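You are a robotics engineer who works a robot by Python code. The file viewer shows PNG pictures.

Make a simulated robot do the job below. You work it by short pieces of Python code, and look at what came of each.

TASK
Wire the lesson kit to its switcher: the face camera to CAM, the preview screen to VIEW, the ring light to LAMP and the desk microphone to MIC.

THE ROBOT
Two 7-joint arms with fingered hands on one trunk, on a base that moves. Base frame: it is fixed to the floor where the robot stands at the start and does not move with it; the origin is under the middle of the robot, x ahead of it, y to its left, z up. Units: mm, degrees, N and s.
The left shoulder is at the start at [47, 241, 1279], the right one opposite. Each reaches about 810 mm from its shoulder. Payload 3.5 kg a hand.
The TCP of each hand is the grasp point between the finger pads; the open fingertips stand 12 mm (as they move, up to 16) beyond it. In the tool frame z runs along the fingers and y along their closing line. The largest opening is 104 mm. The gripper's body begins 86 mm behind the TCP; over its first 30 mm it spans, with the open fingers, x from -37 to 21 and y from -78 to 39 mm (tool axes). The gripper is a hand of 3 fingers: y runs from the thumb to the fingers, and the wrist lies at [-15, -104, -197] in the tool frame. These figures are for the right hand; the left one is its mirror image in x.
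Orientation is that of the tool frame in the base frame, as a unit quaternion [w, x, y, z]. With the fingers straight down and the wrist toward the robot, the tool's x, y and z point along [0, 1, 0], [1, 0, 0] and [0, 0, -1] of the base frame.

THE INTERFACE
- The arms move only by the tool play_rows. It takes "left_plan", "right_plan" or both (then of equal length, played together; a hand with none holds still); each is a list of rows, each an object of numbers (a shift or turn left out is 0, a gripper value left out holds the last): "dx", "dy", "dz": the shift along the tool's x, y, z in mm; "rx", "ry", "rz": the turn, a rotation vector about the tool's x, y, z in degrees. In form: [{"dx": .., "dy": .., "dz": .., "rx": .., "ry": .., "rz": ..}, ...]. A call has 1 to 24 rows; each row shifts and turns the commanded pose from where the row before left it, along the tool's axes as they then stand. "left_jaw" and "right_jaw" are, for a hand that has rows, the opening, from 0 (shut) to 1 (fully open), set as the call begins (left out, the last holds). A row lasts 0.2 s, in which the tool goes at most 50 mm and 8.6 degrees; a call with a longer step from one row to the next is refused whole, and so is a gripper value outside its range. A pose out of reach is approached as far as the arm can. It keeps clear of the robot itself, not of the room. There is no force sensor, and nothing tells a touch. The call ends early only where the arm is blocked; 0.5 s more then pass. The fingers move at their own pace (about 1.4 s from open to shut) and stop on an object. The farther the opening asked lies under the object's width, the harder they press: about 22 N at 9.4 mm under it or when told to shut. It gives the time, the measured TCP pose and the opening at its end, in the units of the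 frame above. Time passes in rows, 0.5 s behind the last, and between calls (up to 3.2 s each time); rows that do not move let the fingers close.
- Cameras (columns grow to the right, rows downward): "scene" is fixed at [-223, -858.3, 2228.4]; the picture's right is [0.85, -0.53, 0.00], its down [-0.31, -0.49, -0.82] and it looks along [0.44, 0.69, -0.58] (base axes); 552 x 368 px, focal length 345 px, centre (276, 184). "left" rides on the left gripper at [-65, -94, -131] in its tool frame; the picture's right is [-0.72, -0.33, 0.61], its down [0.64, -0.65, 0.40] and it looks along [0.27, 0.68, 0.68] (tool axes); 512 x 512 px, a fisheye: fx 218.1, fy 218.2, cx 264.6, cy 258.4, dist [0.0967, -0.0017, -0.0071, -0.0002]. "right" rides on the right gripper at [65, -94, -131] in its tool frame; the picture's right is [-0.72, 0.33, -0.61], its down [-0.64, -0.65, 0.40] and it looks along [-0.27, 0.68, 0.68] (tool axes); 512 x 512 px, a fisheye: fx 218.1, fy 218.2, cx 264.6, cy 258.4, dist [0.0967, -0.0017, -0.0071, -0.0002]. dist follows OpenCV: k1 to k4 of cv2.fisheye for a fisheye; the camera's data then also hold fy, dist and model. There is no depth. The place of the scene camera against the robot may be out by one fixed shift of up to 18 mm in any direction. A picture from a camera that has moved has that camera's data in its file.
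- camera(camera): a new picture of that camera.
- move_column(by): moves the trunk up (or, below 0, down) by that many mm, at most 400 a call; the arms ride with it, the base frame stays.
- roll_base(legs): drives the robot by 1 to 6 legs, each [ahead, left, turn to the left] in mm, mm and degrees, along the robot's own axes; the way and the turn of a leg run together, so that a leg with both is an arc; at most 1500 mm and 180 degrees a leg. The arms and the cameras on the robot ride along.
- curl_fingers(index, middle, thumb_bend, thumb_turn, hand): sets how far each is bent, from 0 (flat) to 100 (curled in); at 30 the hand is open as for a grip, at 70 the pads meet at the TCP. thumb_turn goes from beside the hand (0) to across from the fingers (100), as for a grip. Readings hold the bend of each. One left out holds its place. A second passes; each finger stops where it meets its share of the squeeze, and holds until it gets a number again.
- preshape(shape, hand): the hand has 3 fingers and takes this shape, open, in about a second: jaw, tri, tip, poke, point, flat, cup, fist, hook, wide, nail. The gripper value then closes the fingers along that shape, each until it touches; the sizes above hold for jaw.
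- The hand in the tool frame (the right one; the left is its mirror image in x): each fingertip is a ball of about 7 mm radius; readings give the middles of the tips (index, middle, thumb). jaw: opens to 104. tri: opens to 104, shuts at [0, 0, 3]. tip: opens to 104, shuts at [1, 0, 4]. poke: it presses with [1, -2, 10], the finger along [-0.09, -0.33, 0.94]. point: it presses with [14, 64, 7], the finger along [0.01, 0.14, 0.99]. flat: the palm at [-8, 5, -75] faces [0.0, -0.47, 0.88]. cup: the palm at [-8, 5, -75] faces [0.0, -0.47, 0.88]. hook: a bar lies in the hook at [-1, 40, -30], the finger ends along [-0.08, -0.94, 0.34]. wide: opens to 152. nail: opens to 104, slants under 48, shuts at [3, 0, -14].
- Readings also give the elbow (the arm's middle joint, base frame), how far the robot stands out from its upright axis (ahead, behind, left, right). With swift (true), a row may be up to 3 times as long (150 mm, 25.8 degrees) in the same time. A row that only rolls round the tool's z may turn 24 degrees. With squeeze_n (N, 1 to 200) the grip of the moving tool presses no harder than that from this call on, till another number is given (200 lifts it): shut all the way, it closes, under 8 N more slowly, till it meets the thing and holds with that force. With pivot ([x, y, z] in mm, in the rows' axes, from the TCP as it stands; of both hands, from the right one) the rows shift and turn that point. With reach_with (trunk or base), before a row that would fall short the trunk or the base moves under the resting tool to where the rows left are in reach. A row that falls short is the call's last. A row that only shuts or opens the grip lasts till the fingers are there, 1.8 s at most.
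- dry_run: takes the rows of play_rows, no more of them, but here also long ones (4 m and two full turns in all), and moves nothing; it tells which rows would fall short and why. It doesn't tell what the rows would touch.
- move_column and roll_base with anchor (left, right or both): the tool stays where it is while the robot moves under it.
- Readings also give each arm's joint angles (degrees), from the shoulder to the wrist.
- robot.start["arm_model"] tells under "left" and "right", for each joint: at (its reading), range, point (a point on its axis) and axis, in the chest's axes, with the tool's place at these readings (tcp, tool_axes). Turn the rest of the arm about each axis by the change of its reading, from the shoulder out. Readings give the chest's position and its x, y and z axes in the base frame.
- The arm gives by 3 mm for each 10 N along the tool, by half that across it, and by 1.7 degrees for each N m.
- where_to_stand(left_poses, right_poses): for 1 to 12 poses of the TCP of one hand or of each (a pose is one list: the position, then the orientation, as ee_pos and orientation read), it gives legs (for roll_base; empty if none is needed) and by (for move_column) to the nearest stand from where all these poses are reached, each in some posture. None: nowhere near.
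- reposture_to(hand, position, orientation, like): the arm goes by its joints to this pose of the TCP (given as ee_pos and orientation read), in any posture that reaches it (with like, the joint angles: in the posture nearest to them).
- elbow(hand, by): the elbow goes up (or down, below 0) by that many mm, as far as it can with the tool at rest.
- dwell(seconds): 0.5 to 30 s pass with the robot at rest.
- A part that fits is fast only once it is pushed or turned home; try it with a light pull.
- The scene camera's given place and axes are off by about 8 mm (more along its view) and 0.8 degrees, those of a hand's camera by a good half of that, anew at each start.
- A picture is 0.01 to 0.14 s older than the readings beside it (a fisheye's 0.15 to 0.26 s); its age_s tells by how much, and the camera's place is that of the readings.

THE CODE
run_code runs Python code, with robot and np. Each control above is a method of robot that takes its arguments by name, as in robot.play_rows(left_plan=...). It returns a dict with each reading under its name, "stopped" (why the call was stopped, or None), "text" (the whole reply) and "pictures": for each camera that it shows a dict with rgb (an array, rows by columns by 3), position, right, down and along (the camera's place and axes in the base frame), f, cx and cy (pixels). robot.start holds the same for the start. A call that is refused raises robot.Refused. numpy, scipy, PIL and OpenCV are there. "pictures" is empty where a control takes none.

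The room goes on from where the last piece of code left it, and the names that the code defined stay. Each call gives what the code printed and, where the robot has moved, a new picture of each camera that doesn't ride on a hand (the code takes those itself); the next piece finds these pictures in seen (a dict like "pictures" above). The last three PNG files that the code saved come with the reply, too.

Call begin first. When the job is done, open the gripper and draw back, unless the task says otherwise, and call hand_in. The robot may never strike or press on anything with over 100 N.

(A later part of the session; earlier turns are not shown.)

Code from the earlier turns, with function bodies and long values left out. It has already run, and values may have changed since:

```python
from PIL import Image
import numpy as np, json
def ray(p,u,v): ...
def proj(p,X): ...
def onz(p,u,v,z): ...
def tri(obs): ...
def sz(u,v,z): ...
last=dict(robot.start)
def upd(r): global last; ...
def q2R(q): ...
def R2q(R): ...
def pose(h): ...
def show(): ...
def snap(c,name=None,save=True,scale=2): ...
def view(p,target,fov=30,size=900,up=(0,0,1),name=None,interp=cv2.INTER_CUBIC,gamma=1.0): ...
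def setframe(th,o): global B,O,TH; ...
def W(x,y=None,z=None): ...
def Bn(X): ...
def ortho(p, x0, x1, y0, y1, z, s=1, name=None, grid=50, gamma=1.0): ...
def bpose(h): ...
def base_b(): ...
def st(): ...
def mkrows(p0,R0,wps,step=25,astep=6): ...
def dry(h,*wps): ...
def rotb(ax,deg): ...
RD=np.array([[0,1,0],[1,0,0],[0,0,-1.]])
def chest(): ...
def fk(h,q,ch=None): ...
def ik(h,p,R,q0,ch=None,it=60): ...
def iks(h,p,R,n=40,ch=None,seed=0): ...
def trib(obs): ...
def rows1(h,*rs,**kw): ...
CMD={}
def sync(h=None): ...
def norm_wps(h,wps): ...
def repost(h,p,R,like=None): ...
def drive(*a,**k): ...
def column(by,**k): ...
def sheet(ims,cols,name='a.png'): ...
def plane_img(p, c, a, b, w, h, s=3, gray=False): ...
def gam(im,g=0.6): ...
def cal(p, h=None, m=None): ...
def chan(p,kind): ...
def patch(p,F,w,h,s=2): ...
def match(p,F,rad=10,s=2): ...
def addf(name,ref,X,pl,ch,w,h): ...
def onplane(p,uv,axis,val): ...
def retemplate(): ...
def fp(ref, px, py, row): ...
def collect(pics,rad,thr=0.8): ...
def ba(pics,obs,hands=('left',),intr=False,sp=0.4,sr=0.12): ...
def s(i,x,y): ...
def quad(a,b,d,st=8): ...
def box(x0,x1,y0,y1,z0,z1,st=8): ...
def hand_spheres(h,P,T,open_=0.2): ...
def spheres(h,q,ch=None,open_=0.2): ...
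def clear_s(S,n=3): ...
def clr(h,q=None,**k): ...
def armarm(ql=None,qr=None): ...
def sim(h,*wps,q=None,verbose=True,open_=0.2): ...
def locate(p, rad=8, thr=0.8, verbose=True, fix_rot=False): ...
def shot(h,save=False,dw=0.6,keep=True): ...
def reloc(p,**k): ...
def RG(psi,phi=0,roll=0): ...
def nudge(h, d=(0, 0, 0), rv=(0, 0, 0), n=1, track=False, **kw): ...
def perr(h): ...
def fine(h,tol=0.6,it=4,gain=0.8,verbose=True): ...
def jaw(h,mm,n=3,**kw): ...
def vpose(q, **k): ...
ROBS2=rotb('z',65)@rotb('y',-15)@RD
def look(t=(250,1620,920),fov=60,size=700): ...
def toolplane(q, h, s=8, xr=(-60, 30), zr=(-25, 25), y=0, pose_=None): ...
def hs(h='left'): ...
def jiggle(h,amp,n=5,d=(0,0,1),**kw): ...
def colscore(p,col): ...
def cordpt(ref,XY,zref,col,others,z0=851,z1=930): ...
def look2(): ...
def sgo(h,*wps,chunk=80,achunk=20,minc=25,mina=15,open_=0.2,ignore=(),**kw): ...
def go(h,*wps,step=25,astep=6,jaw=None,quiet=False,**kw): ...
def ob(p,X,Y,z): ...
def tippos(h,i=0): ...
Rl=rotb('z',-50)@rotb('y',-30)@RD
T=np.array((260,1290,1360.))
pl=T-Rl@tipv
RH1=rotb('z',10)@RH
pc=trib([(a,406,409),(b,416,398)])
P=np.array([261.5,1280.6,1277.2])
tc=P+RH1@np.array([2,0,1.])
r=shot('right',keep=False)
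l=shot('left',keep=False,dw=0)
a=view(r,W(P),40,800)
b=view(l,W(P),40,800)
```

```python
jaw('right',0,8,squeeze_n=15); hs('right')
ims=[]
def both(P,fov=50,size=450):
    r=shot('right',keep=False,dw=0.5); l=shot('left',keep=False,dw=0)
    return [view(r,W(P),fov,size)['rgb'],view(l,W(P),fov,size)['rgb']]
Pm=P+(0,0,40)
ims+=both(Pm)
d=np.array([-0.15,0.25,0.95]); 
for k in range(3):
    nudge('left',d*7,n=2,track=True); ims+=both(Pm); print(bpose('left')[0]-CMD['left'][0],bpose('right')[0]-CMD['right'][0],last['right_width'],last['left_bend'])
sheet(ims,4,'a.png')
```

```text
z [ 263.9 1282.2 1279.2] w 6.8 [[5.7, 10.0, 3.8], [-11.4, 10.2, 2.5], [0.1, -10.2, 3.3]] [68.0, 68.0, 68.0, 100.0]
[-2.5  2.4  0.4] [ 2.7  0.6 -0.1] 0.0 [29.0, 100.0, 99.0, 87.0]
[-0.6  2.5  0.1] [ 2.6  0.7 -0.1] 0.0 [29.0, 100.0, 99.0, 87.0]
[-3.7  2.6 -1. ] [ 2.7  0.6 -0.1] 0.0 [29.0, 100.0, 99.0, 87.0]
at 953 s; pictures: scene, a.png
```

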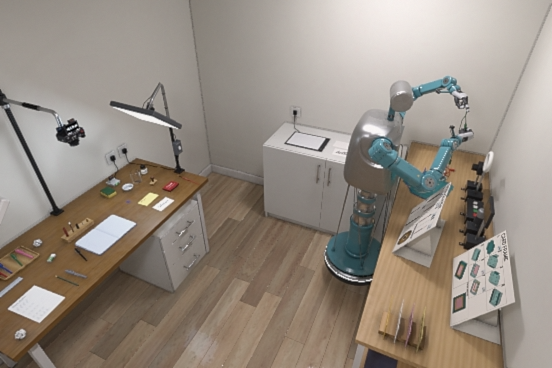

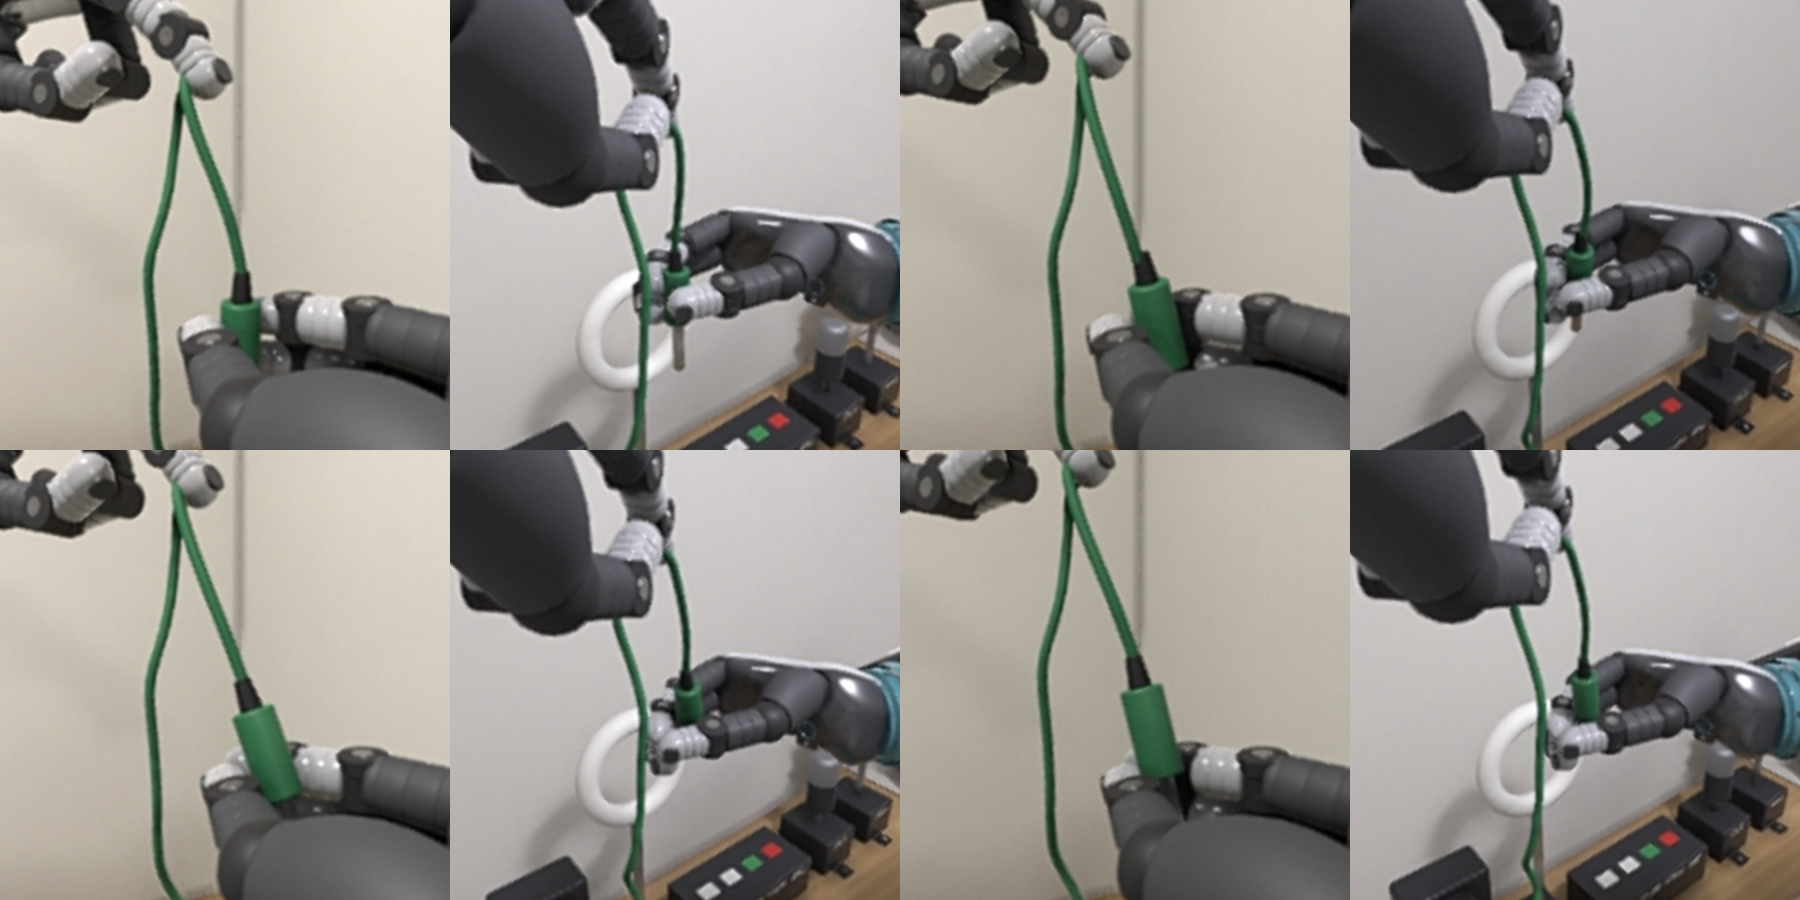

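```python
jaw('right',45,5,squeeze_n=10); upd(robot.dwell(seconds=3))
r=shot('right',keep=False); l=shot('left',keep=False,dw=0)
Pm=P+(0,0,55)
a=view(r,W(Pm),50,800); b=view(l,W(Pm),50,800)
sheet([a['rgb'],b['rgb']],2,'a.png')
```

```text
(ref, XY, zref, col, others, z0=851, z1=930)
at 959 s; pictures: scene, a.png
```

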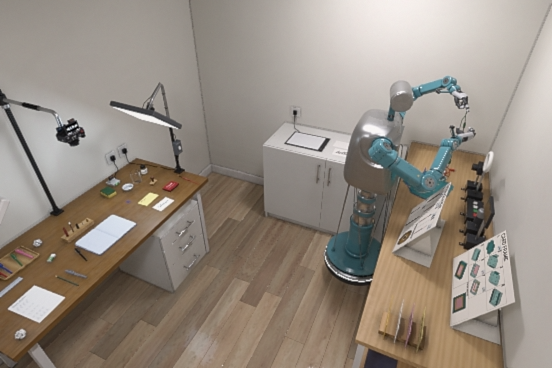

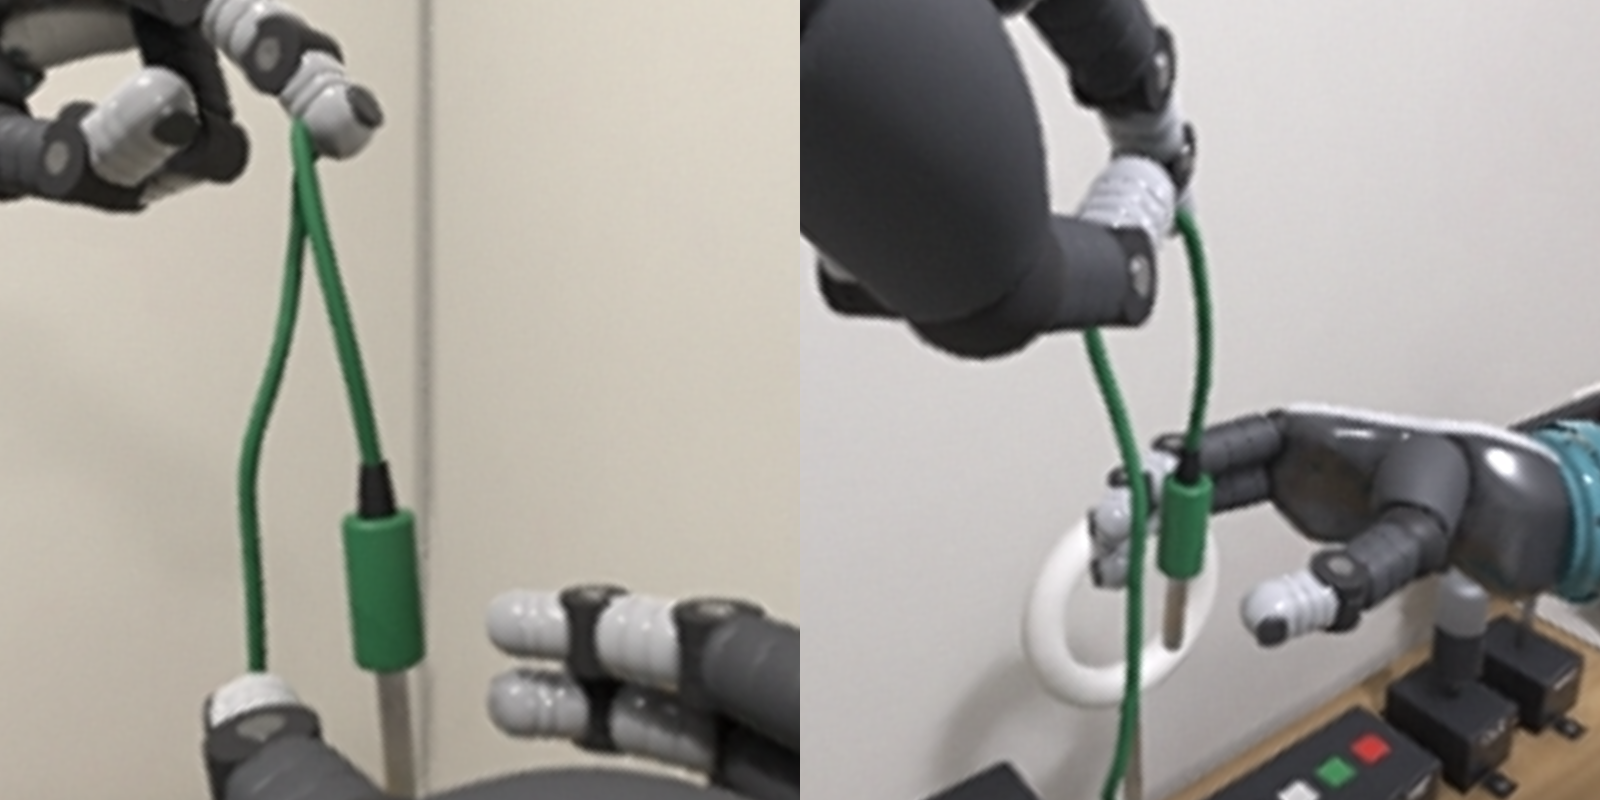

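```python
print(trib([(a,373,464),(b,391,452)]), trib([(a,357,390),(b,402,395)]), trib([(a,383,590),(b,384,527)]), tippos('left'))
Pc=trib([(a,357,390),(b,402,395)])[0]
tc=Pc+RH1@np.array([0,0,-3.0])-np.array([2.5,0.5,0])
go('right',(tc,RH1),step=8); print(armarm())
ims=both(Pm,50,800); sheet(ims,2,'a.png'); print(bpose('right')[0], RH1.T@(Pc-bpose('right')[0]))
```

```text
(array([ 258.4, 1286.2, 1319.8]), [0.3, 0.3]) (array([ 255.2, 1284.7, 1335.1]), [1.2, 1.2]) (array([ 260.8, 1286.8, 1295.9]), [0.0, 0.0]) [ 252.6 1296.5 1383.9]
right at [ 254.5 1280.7 1334.5] err [ 1.3 -0.5 -0.6] [-0.1  0.1 -0.2] w 44.0
(76, 'finger', 'finger')
[ 254.5 1280.7 1334.6] [0.5 1.4 3.8]
at 962 s; pictures: scene, a.png
```

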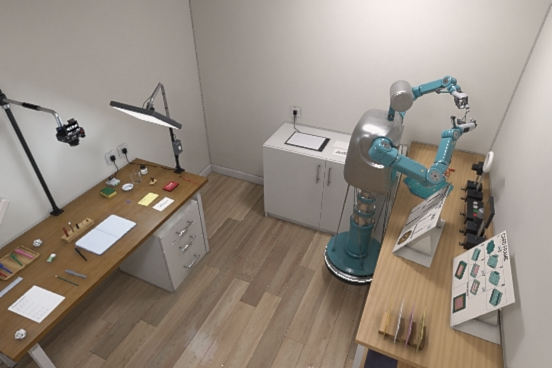

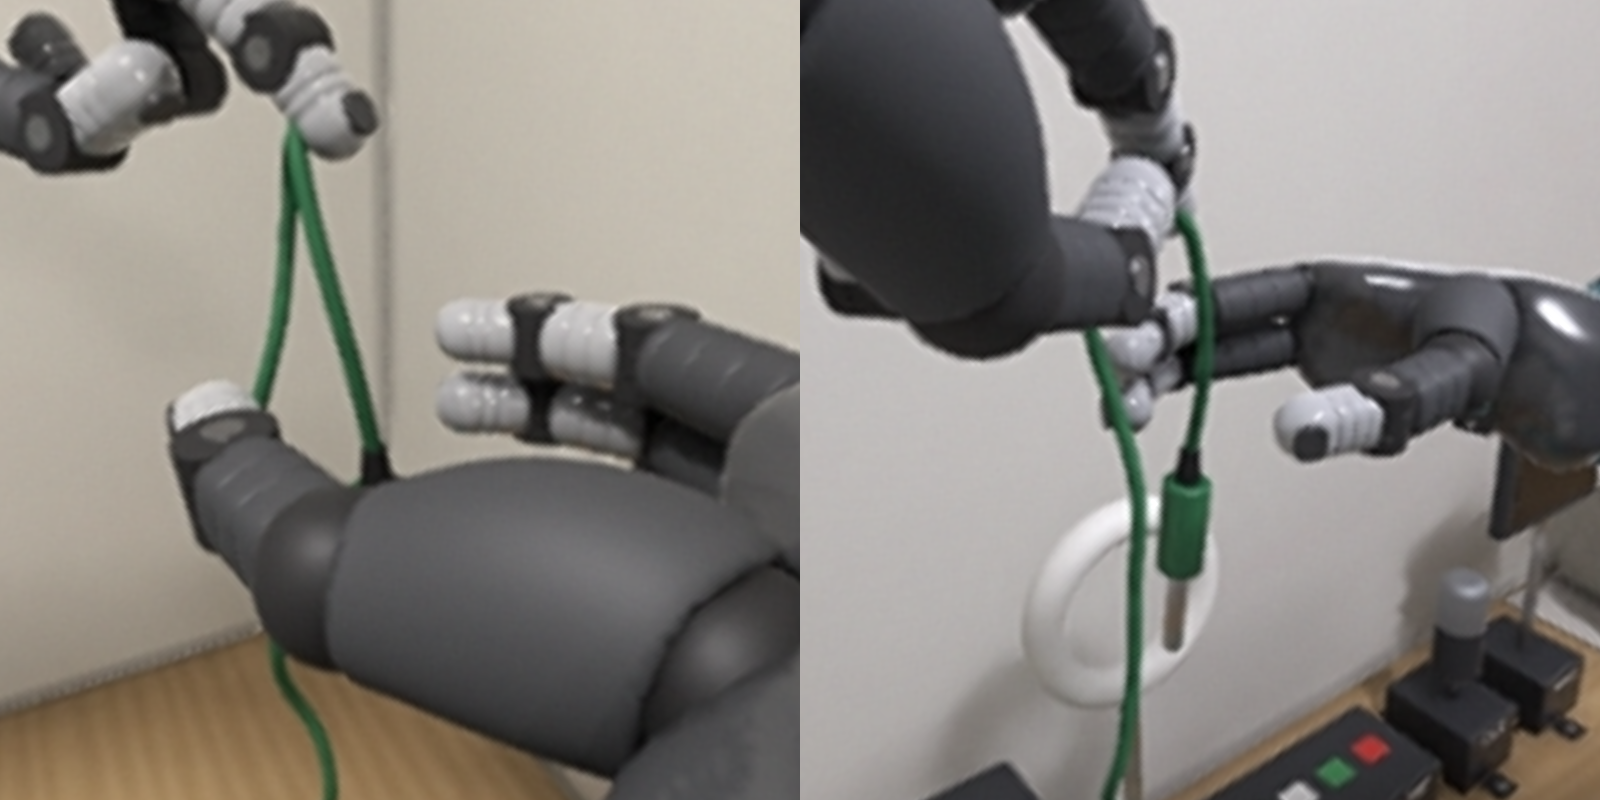

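```python
jaw('right',0,12,squeeze_n=7); hs('right')
Pm=Pc+(0,0,25); ims=both(Pm)
d=np.array([-0.2,0.3,0.93]); 
for k in range(3):
    nudge('left',d*7,n=2,track=True); ims+=both(Pm); print(bpose('left')[0]-CMD['left'][0],bpose('right')[0]-CMD['right'][0],last['right_width'],last['left_bend'])
sheet(ims,4,'a.png')
```

```text
z [ 254.6 1280.7 1334.8] w 0.1 [[6.8, 2.7, 3.9], [-11.4, 2.3, 4.2], [1.6, -9.5, 4.1]] [70.0, 71.0, 70.0, 100.0]
[-2.1  0.7 -2.1] [0.6 1.3 3.1] 0.1 [30.0, 100.0, 99.0, 87.0]
[-0.8  0.5 -5.3] [0.1 0.7 6.6] 0.1 [29.0, 100.0, 99.0, 87.0]
[-3.2  2.2 -2.4] [ 1.7  1.1 -0.4] 0.1 [29.0, 100.0, 98.0, 87.0]
at 972 s; pictures: scene, a.png
```

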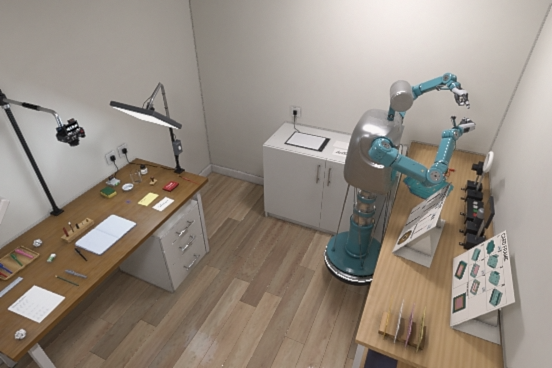

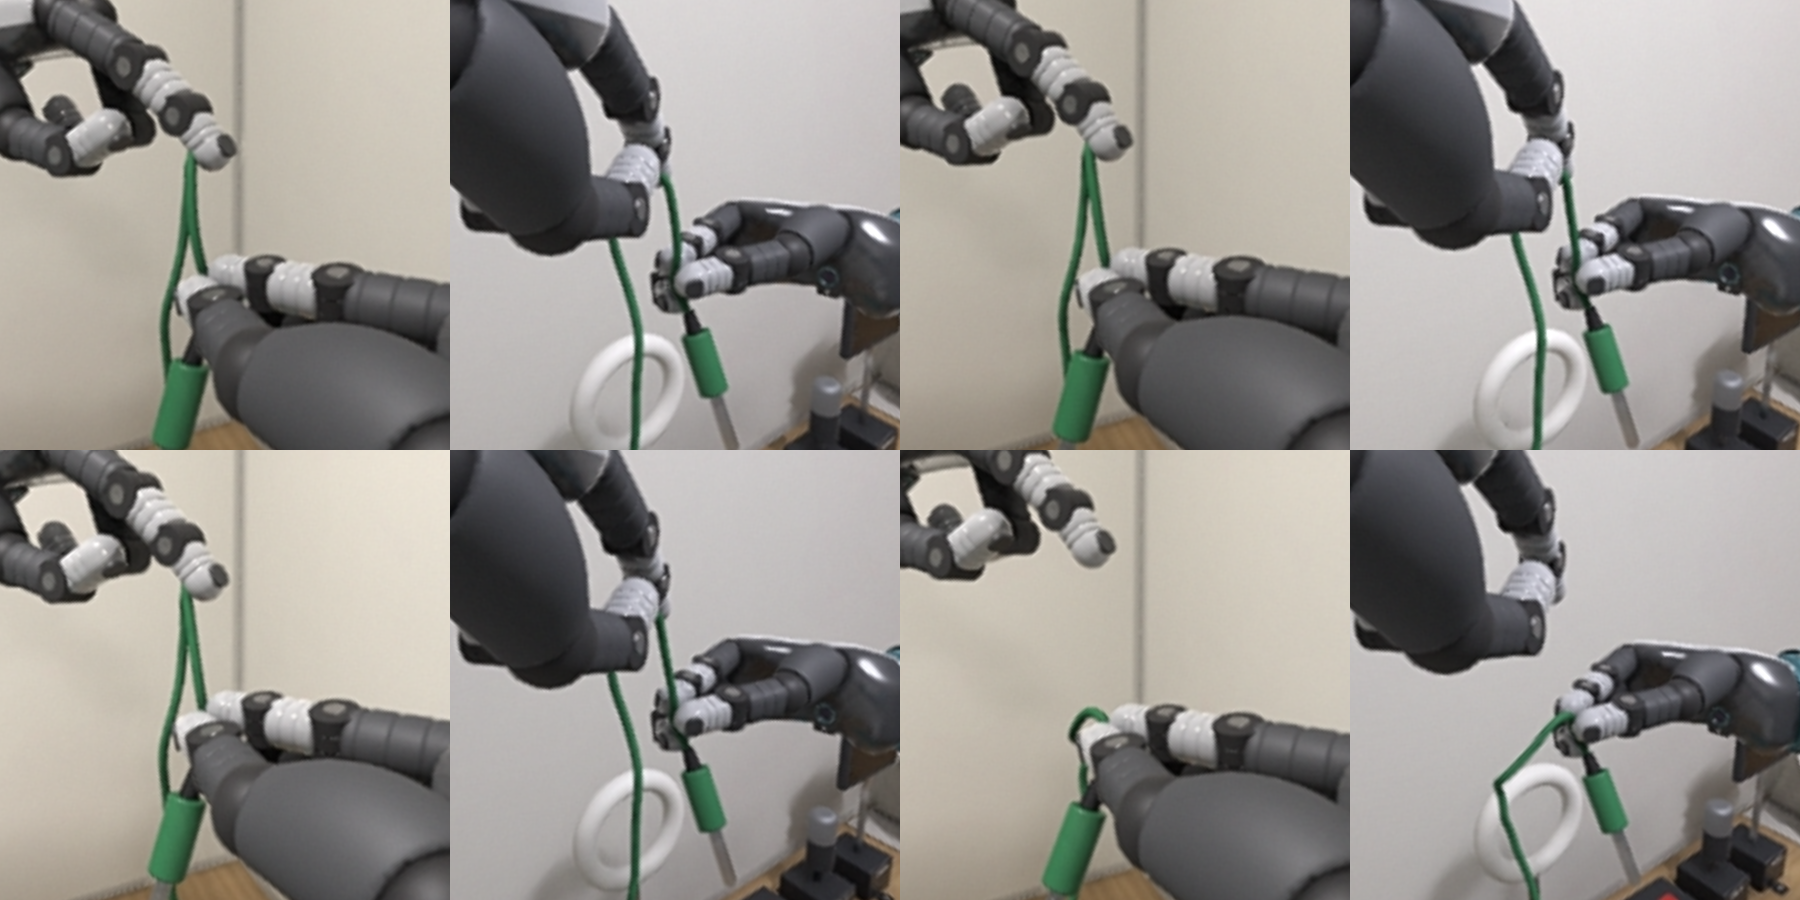

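```python
upd(robot.preshape(hand='left',shape='tip')); 
ROL=rotb('z',-50)@rotb('y',-5)@RD
sim('left',((230,1420,1300),rotb('z',-50)@rotb('y',-25)@RD),((230,1380,1150),ROL))
Rr=rotb('z',35)@rotb('y',-25)@RD
sim('right',((270,1200,1360),rotb('z',60)@rotb('y',-45)@RD),((320,1070,1360),Rr),((150,1065,1130),rotb('z',20)@RD),((90,1050,1020),rotb('z',30)@RD),((170,1010,950),rotb('z',10)@RD),((150,1010,868),rotb('z',10)@RD))
```

```text
[ 230. 1420. 1300.] ok q [-36, 91, 70, 101, 132, -67, -34] margin 30 clear (190, 'wall', 'upper') arms (92, 'finger', 'finger')
[ 230. 1380. 1150.] ok q [-46, 95, 60, 114, 114, -58, -25] margin 20 clear (168, 'camhead', 'finger') arms (110, 'knuckle', 'finger')
[ 270. 1200. 1360.] ok q [112, 20, -82, 105, 52, -33, 58] margin 39 clear (58, 'card', 'upper') arms (93, 'finger', 'finger')
[ 320. 1070. 1360.] ok q [126, 28, -87, 101, 76, -56, 52] margin 43 clear (196, 'wall', 'finger') arms (147, 'finger', 'finger')
[ 150. 1065. 1130.] ok q [120, 16, -99, 132, 70, -77, 102] margin 12 clear (151, 'card', 'finger') arms (228, 'upper', 'cam')
[  90. 1050. 1020.] FAIL q [107, 12, -115, 142, 42, -79, 113] margin 2 clear (130, 'card', 'finger') arms (229, 'upper', 'cam')
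[ 170. 1010.  950.] ok q [98, 17, -124, 130, 35, -78, 119] margin 14 clear (48, 'card', 'palm2') arms (268, 'upper', 'cam')
[ 150. 1010.  868.] ok q [86, 13, -131, 123, 22, -79, 124] margin 16 clear (27, 'table', 'finger') arms (334, 'upper', 'cam')
at 974 s; pictures: scene
```

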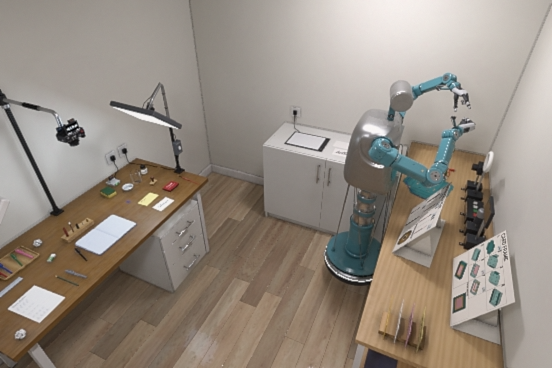

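```python
sgo('left',((230,1420,1330),rotb('z',-50)@rotb('y',-25)@RD),((230,1420,1150),ROL))
Ry=lambda yaw,pit=0: rotb('z',yaw)@rotb('y',pit)@RD
sim('right',((270,1200,1370),Ry(70,-45)),((320,1070,1370),Ry(60,-20)),((170,1070,1150),Ry(60,0)),((110,1060,1050),Ry(60)),((180,1020,950),Ry(40)),((150,1020,868),Ry(40)))
l=shot('left',keep=False); Image.fromarray(view(l,W((250,1250,1050)),100,900)['rgb']).save('a.png')
```

```text
left at [ 229.9 1421.  1149.3] err [-0.1  1.  -0.7] w 97.9 q [-41, 92, 55, 108, 117, -62, -34] min clear (180, 'camhead', 'finger')
[ 270. 1200. 1370.] ok q [123, 21, -96, 97, 87, -11, 31] margin 44 clear (58, 'card', 'upper') arms (172, 'knuckle', 'finger')
[ 320. 1070. 1370.] ok q [128, 27, -92, 83, 119, -49, 0] margin 42 clear (197, 'wall', 'finger') arms (272, 'palm2', 'finger')
[ 170. 1070. 1150.] ok q [132, 25, -114, 124, 89, -37, 45] margin 20 clear (154, 'card', 'thumb2') arms (282, 'knuckle', 'finger')
[ 110. 1060. 1050.] ok q [119, 22, -119, 139, 49, -44, 78] margin 5 clear (144, 'card', 'thumb2') arms (289, 'finger', 'knuckle')
[ 180. 1020.  950.] ok q [100, 26, -125, 127, 30, -52, 89] margin 17 clear (43, 'card', 'palm') arms (307, 'upper', 'cam')
[ 150. 1020.  868.] ok q [85, 24, -129, 122, 14, -56, 94] margin 18 clear (27, 'table', 'finger') arms (366, 'upper', 'cam')
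at 981 s; pictures: scene, a.png
```

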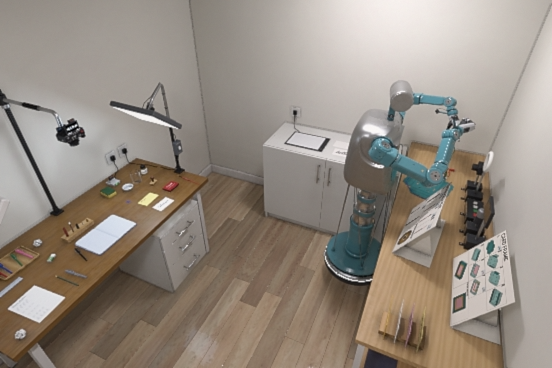

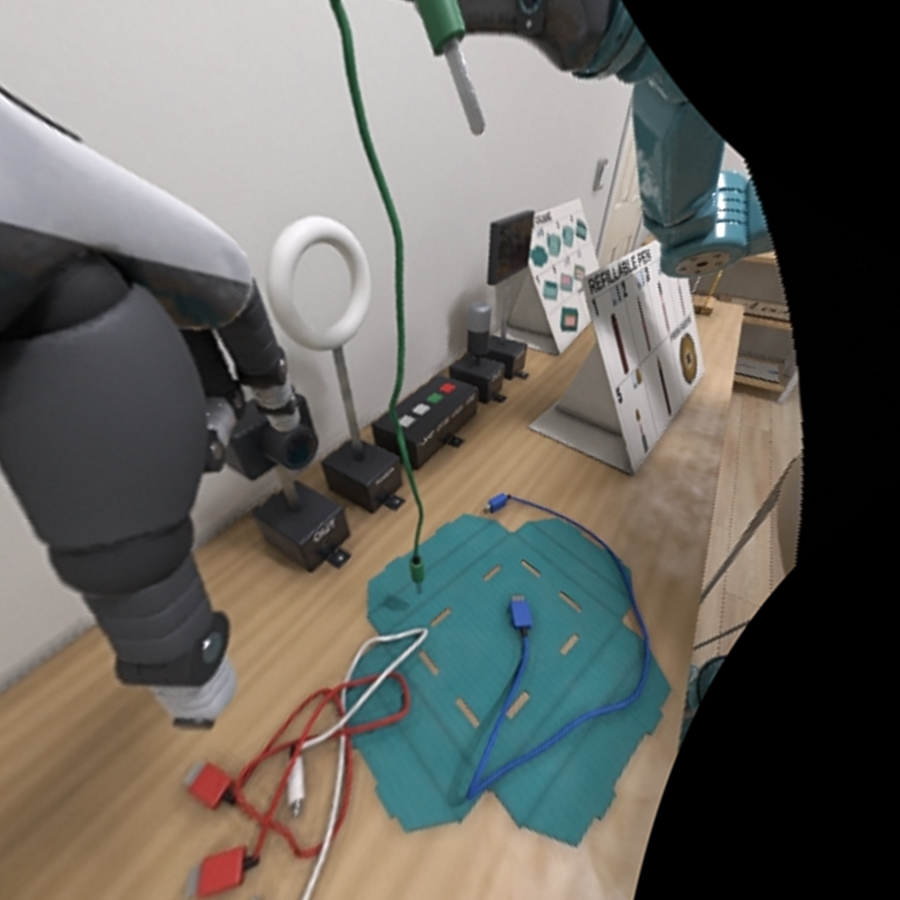

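```python
sgo('right',((254,1281,1400),RH1),((265,1200,1410),Ry(75,-45)),((320,1060,1400),Ry(60,-20)),step=12,astep=4,chunk=150,achunk=40)
upd(robot.dwell(seconds=2))
l=shot('left',keep=False); a=view(l,W((300,1060,1100)),90,900); b=view(l,W((300,1060,900)),35,900); sheet([a['rgb'],b['rgb']],2,'a.png')
```

```text
right at [ 321.8 1059.7 1400.9] err [ 1.8 -0.3  0.9] w 0.1 q [120, 24, -74, 78, 108, -63, 2] min clear (83, 'card', 'upper')
at 995 s; pictures: scene, a.png
```

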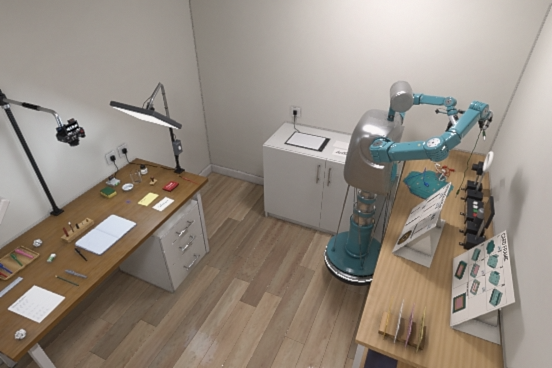

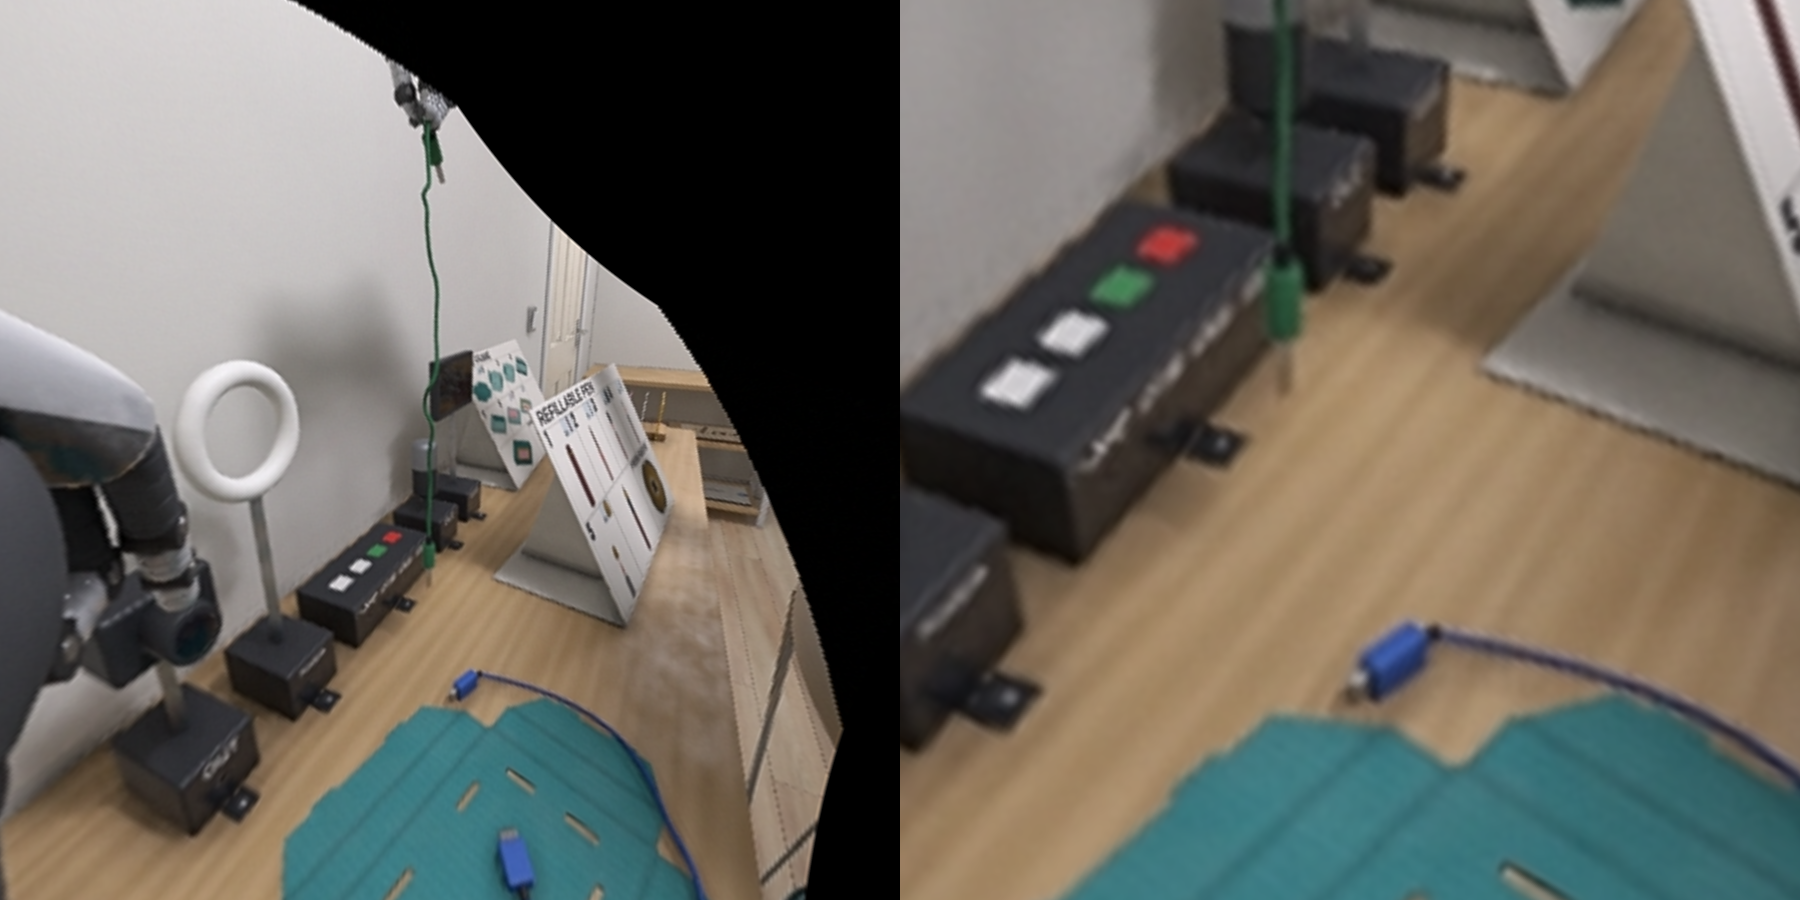

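```python
o=Bn(b['position']); d=B.T@ray(b,385,397)[1] if isinstance(ray(b,385,397),tuple) else B.T@ray(b,385,397)
t=(np.array([322,1068])-o[:2])@d[:2]/(d[:2]@d[:2]); tip=o+t*d; print(tip)
z0=1400-(tip[2]-851)
go('right',((335,1055,z0-3),Ry(60,-20)),step=10)
sgo('right',((295,1055,z0-25),Ry(60,-20)),((255,1055,z0-75),Ry(60,-15)),((200,1055,z0-140),Ry(60,-5)),step=10)
l=shot('left',keep=False); a=view(l,W((250,1060,1000)),90,900); b=view(l,W((250,1060,880)),40,900); sheet([a['rgb'],b['rgb']],2,'a.png')
```

```text
[ 323.9 1069.   925.3]
right at [ 336.9 1054.8 1324.3] err [ 1.9 -0.2  1.6] [ 0.1  0.  -0.1] w 0.1
right at [ 201.1 1055.1 1185.6] err [ 1.1  0.1 -0.1] w 0.1 q [110, 34, -87, 121, 85, -57, 35] min clear (145, 'card', 'thumb2')
at 1005 s; pictures: scene, a.png
```

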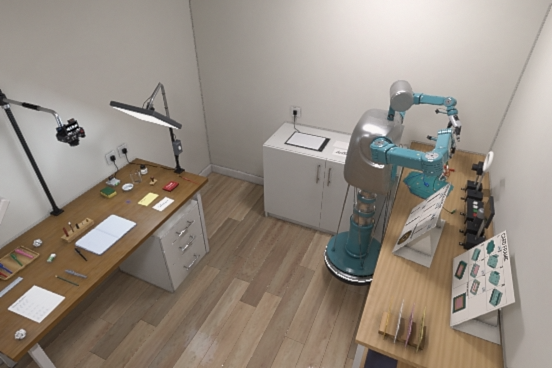

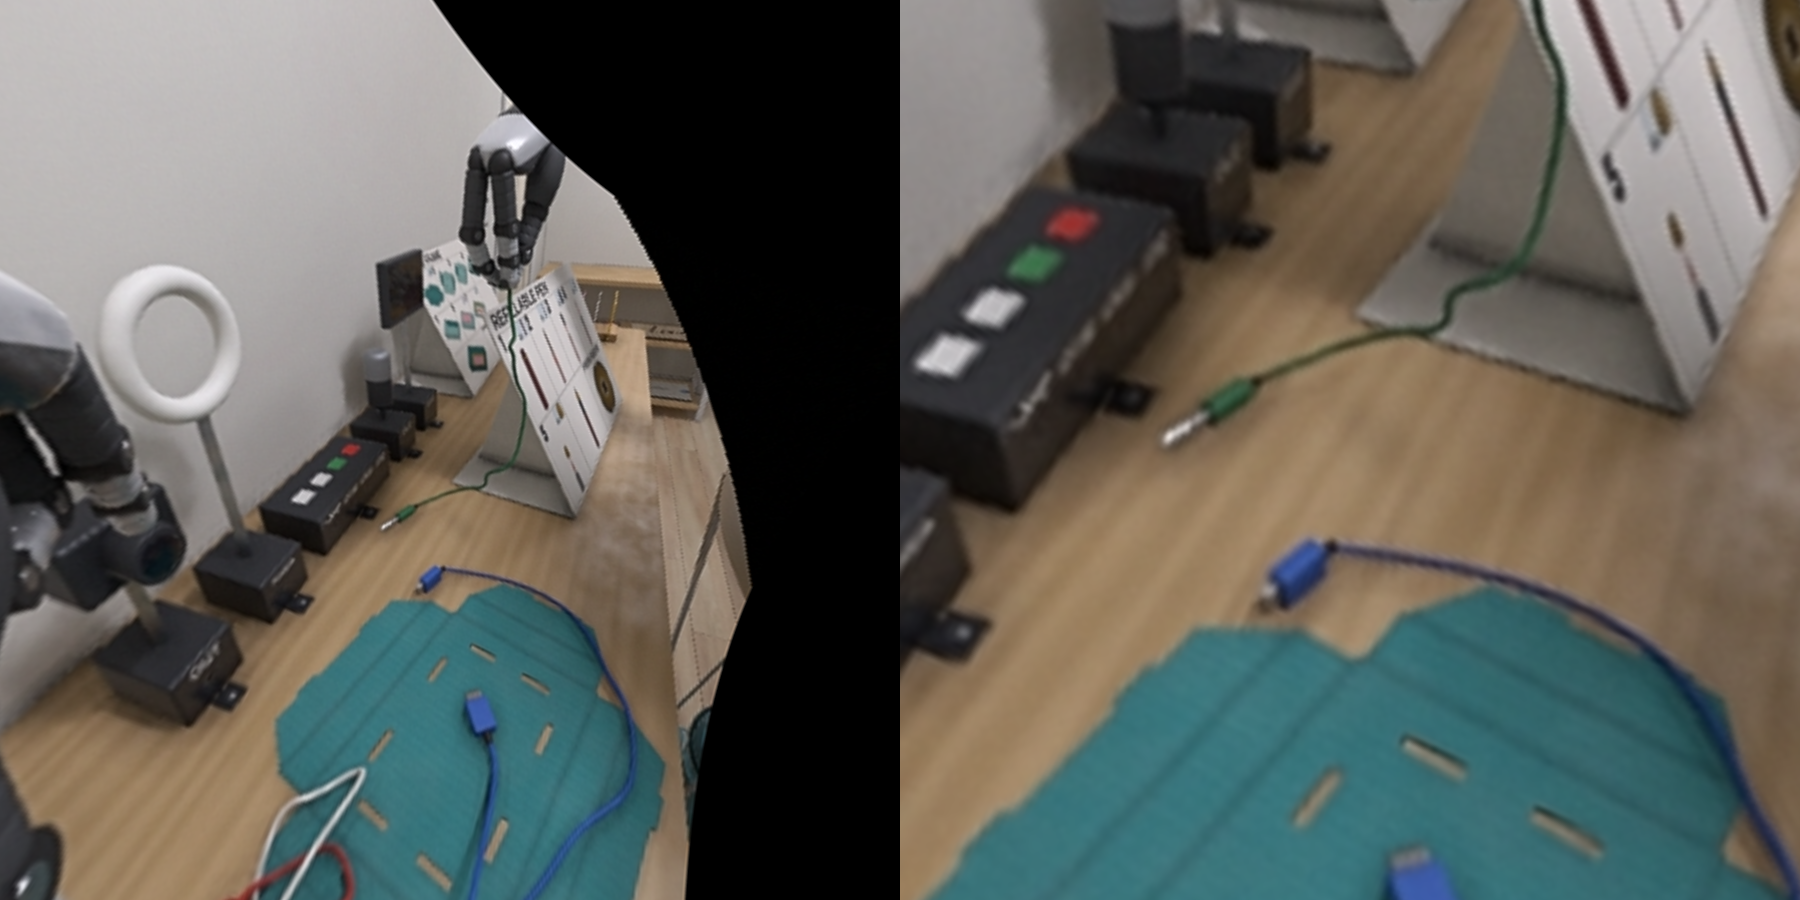

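```python
sgo('right',((140,1075,1170),Ry(65,0)),((110,1070,1060),Ry(65)),((160,1050,960),Ry(50)),step=12)
l=shot('left',keep=False); r=shot('right',keep=False,dw=0)
a=view(l,W((200,1040,900)),50,900); b=ortho(r,30,400,880,1250,855,900/370); sheet([a['rgb'],np.array(b)],2,'a.png')
```

```text
right at [ 160.4 1049.3  960.3] err [ 0.4 -0.7  0.3] w 0.1 q [85, 29, -106, 127, 37, -58, 64] min clear (72, 'card', 'palm')
at 1017 s; pictures: scene, a.png
```

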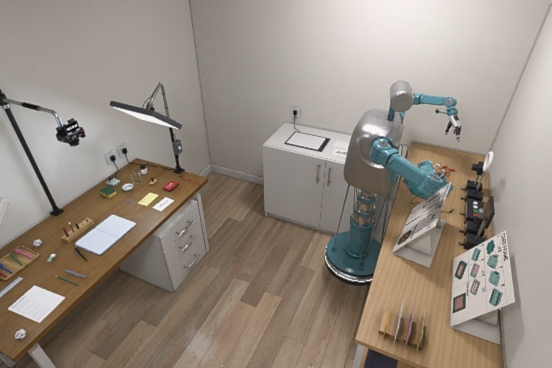

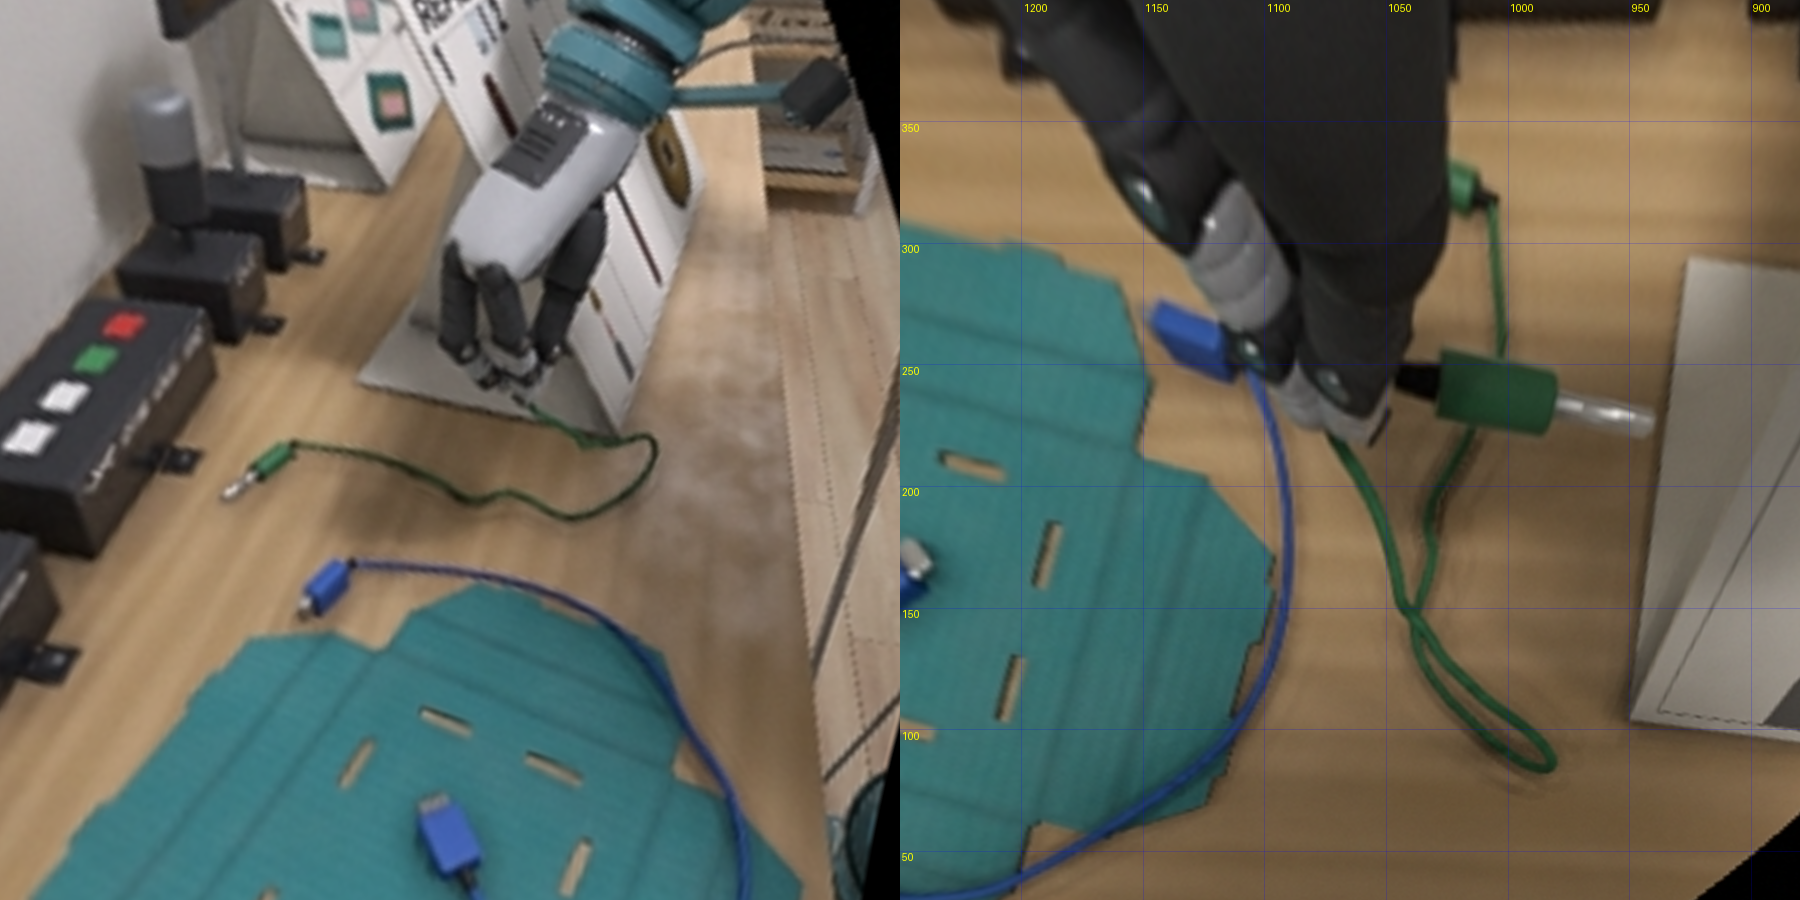

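```python
sim('right',((190,1065,940),Ry(115)),((190,1065,868),Ry(115)))
sgo('right',((190,1065,940),Ry(115)),((190,1065,872),Ry(115)),step=12,ignore=('table',))
l=shot('left',keep=False); r=shot('right',keep=False,dw=0)
a=view(l,W((200,1040,880)),40,900); b=ortho(r,80,380,900,1200,858,3); sheet([a['rgb'],np.array(b)],2,'a.png')
```

```text
[ 190. 1065.  940.] ok q [90, 20, -110, 92, 119, -44, -60] margin 37 clear (0, 'card', 'fore') arms (331, 'finger', 'palm2')
[ 190. 1065.  868.] ok q [81, 17, -112, 84, 117, -41, -67] margin 35 clear (-32, 'card', 'fore') arms (348, 'finger', 'palm2')
Traceback (most recent call last):
  File "code111", line 3, in <module>
    sgo('right',((190,1065,940),Ry(115)),((190,1065,872),Ry(115)),step=12,ignore=('table',))
    ~~~^^^^^^^^^^^^^^^^^^^^^^^^^^^^^^^^^^^^^^^^^^^^^^^^^^^^^^^^^^^^^^^^^^^^^^^^^^^^^^^^^^^^^
  File "code75", line 12, in sgo
    if c[0]<minc or a[0]<mina: raise RuntimeError('too close %s %s at %s q %s'%(c,a,p,q))
                               ^^^^^^^^^^^^^^^^^^^^^^^^^^^^^^^^^^^^^^^^^^^^^^^^^^^^^^^^^^
RuntimeError: too close (14, 'card', 'wrist') (332, 'finger', 'knuckle') at [ 182.5 1061.2  945. ] q [  98.1   21.1 -121.3  102.8  110.   -26.2  -34.9]
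at 1020 s; pictures: scene
```

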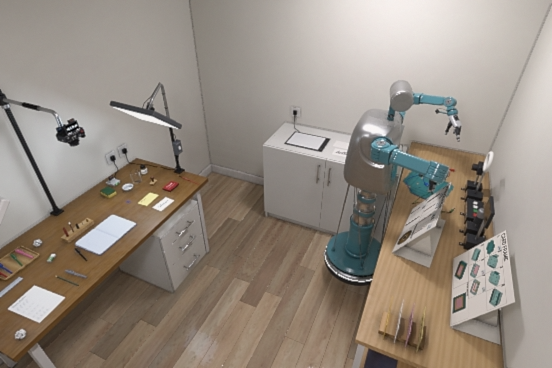

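```python
st()
for yaw,X in [(85,130),(100,110),(75,140)]:
    sim('right',((X,1065,940),Ry(yaw)),((X,1065,868),Ry(yaw)))
```

```text
left [ 229.9 1421.6 1149.6] x [0.771, 0.637, 0.003] y [0.634, -0.768, 0.095] z [0.062, -0.071, -0.996] w 97.9 
   q [-41.2, 92.1, 55.4, 108.4, 117.0, -62.3, -34.3] elb [-104.8 1590.9 1292.2]
right [ 173.8 1058.4  949. ] x [-0.991, 0.131, 0.001] y [0.131, 0.991, -0.006] z [-0.002, -0.005, -1.0] w 0.1 
   q [98.9, 24.1, -121.6, 112.7, 71.6, -24.7, 15.2] elb [ 147.9  711.5 1287.4]
base (array([-186.6, 1052.1]), np.float64(0.19999999999999574)) chest [-160.8 1051.9 1280.2] t 1020.0
[ 130. 1065.  940.] ok q [95, 24, -120, 119, 58, -29, 26] margin 25 clear (66, 'card', 'roll') arms (343, 'finger', 'knuckle')
[ 130. 1065.  868.] ok q [84, 22, -122, 110, 48, -26, 26] margin 25 clear (27, 'table', 'finger') arms (362, 'finger', 'knuckle')
[ 110. 1065.  940.] ok q [100, 20, -126, 117, 80, -20, -2] margin 21 clear (53, 'card', 'roll') arms (341, 'finger', 'knuckle')
[ 110. 1065.  868.] ok q [90, 17, -129, 108, 71, -17, -1] margin 18 clear (27, 'table', 'finger') arms (367, 'finger', 'palm2')
[ 140. 1065.  940.] ok q [91, 26, -117, 121, 47, -36, 40] margin 23 clear (68, 'card', 'roll') arms (340, 'finger', 'knuckle')
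[ 140. 1065.  868.] ok q [80, 24, -119, 112, 38, -32, 40] margin 28 clear (27, 'table', 'finger') arms (359, 'finger', 'knuckle')
at 1020 s; pictures: none, as the robot has not moved
```

```python
sgo('right',((115,1060,945),Ry(82)),((115,1060,930),Ry(100)),((115,1060,872),Ry(100)),step=12,ignore=('table',))
l=shot('left',keep=False); r=shot('right',keep=False,dw=0)
a=view(l,W((170,1040,880)),40,900); b=ortho(r,0,360,880,1240,858,2.5); sheet([a['rgb'],np.array(b)],2,'a.png')
```

```text
right at [ 114.1 1060.2  872.8] err [-0.9  0.2  0.8] w 0.1 q [90, 19, -128, 109, 75, -18, -5] min clear (31, 'card', 'wrist')
at 1026 s; pictures: scene, a.png
```

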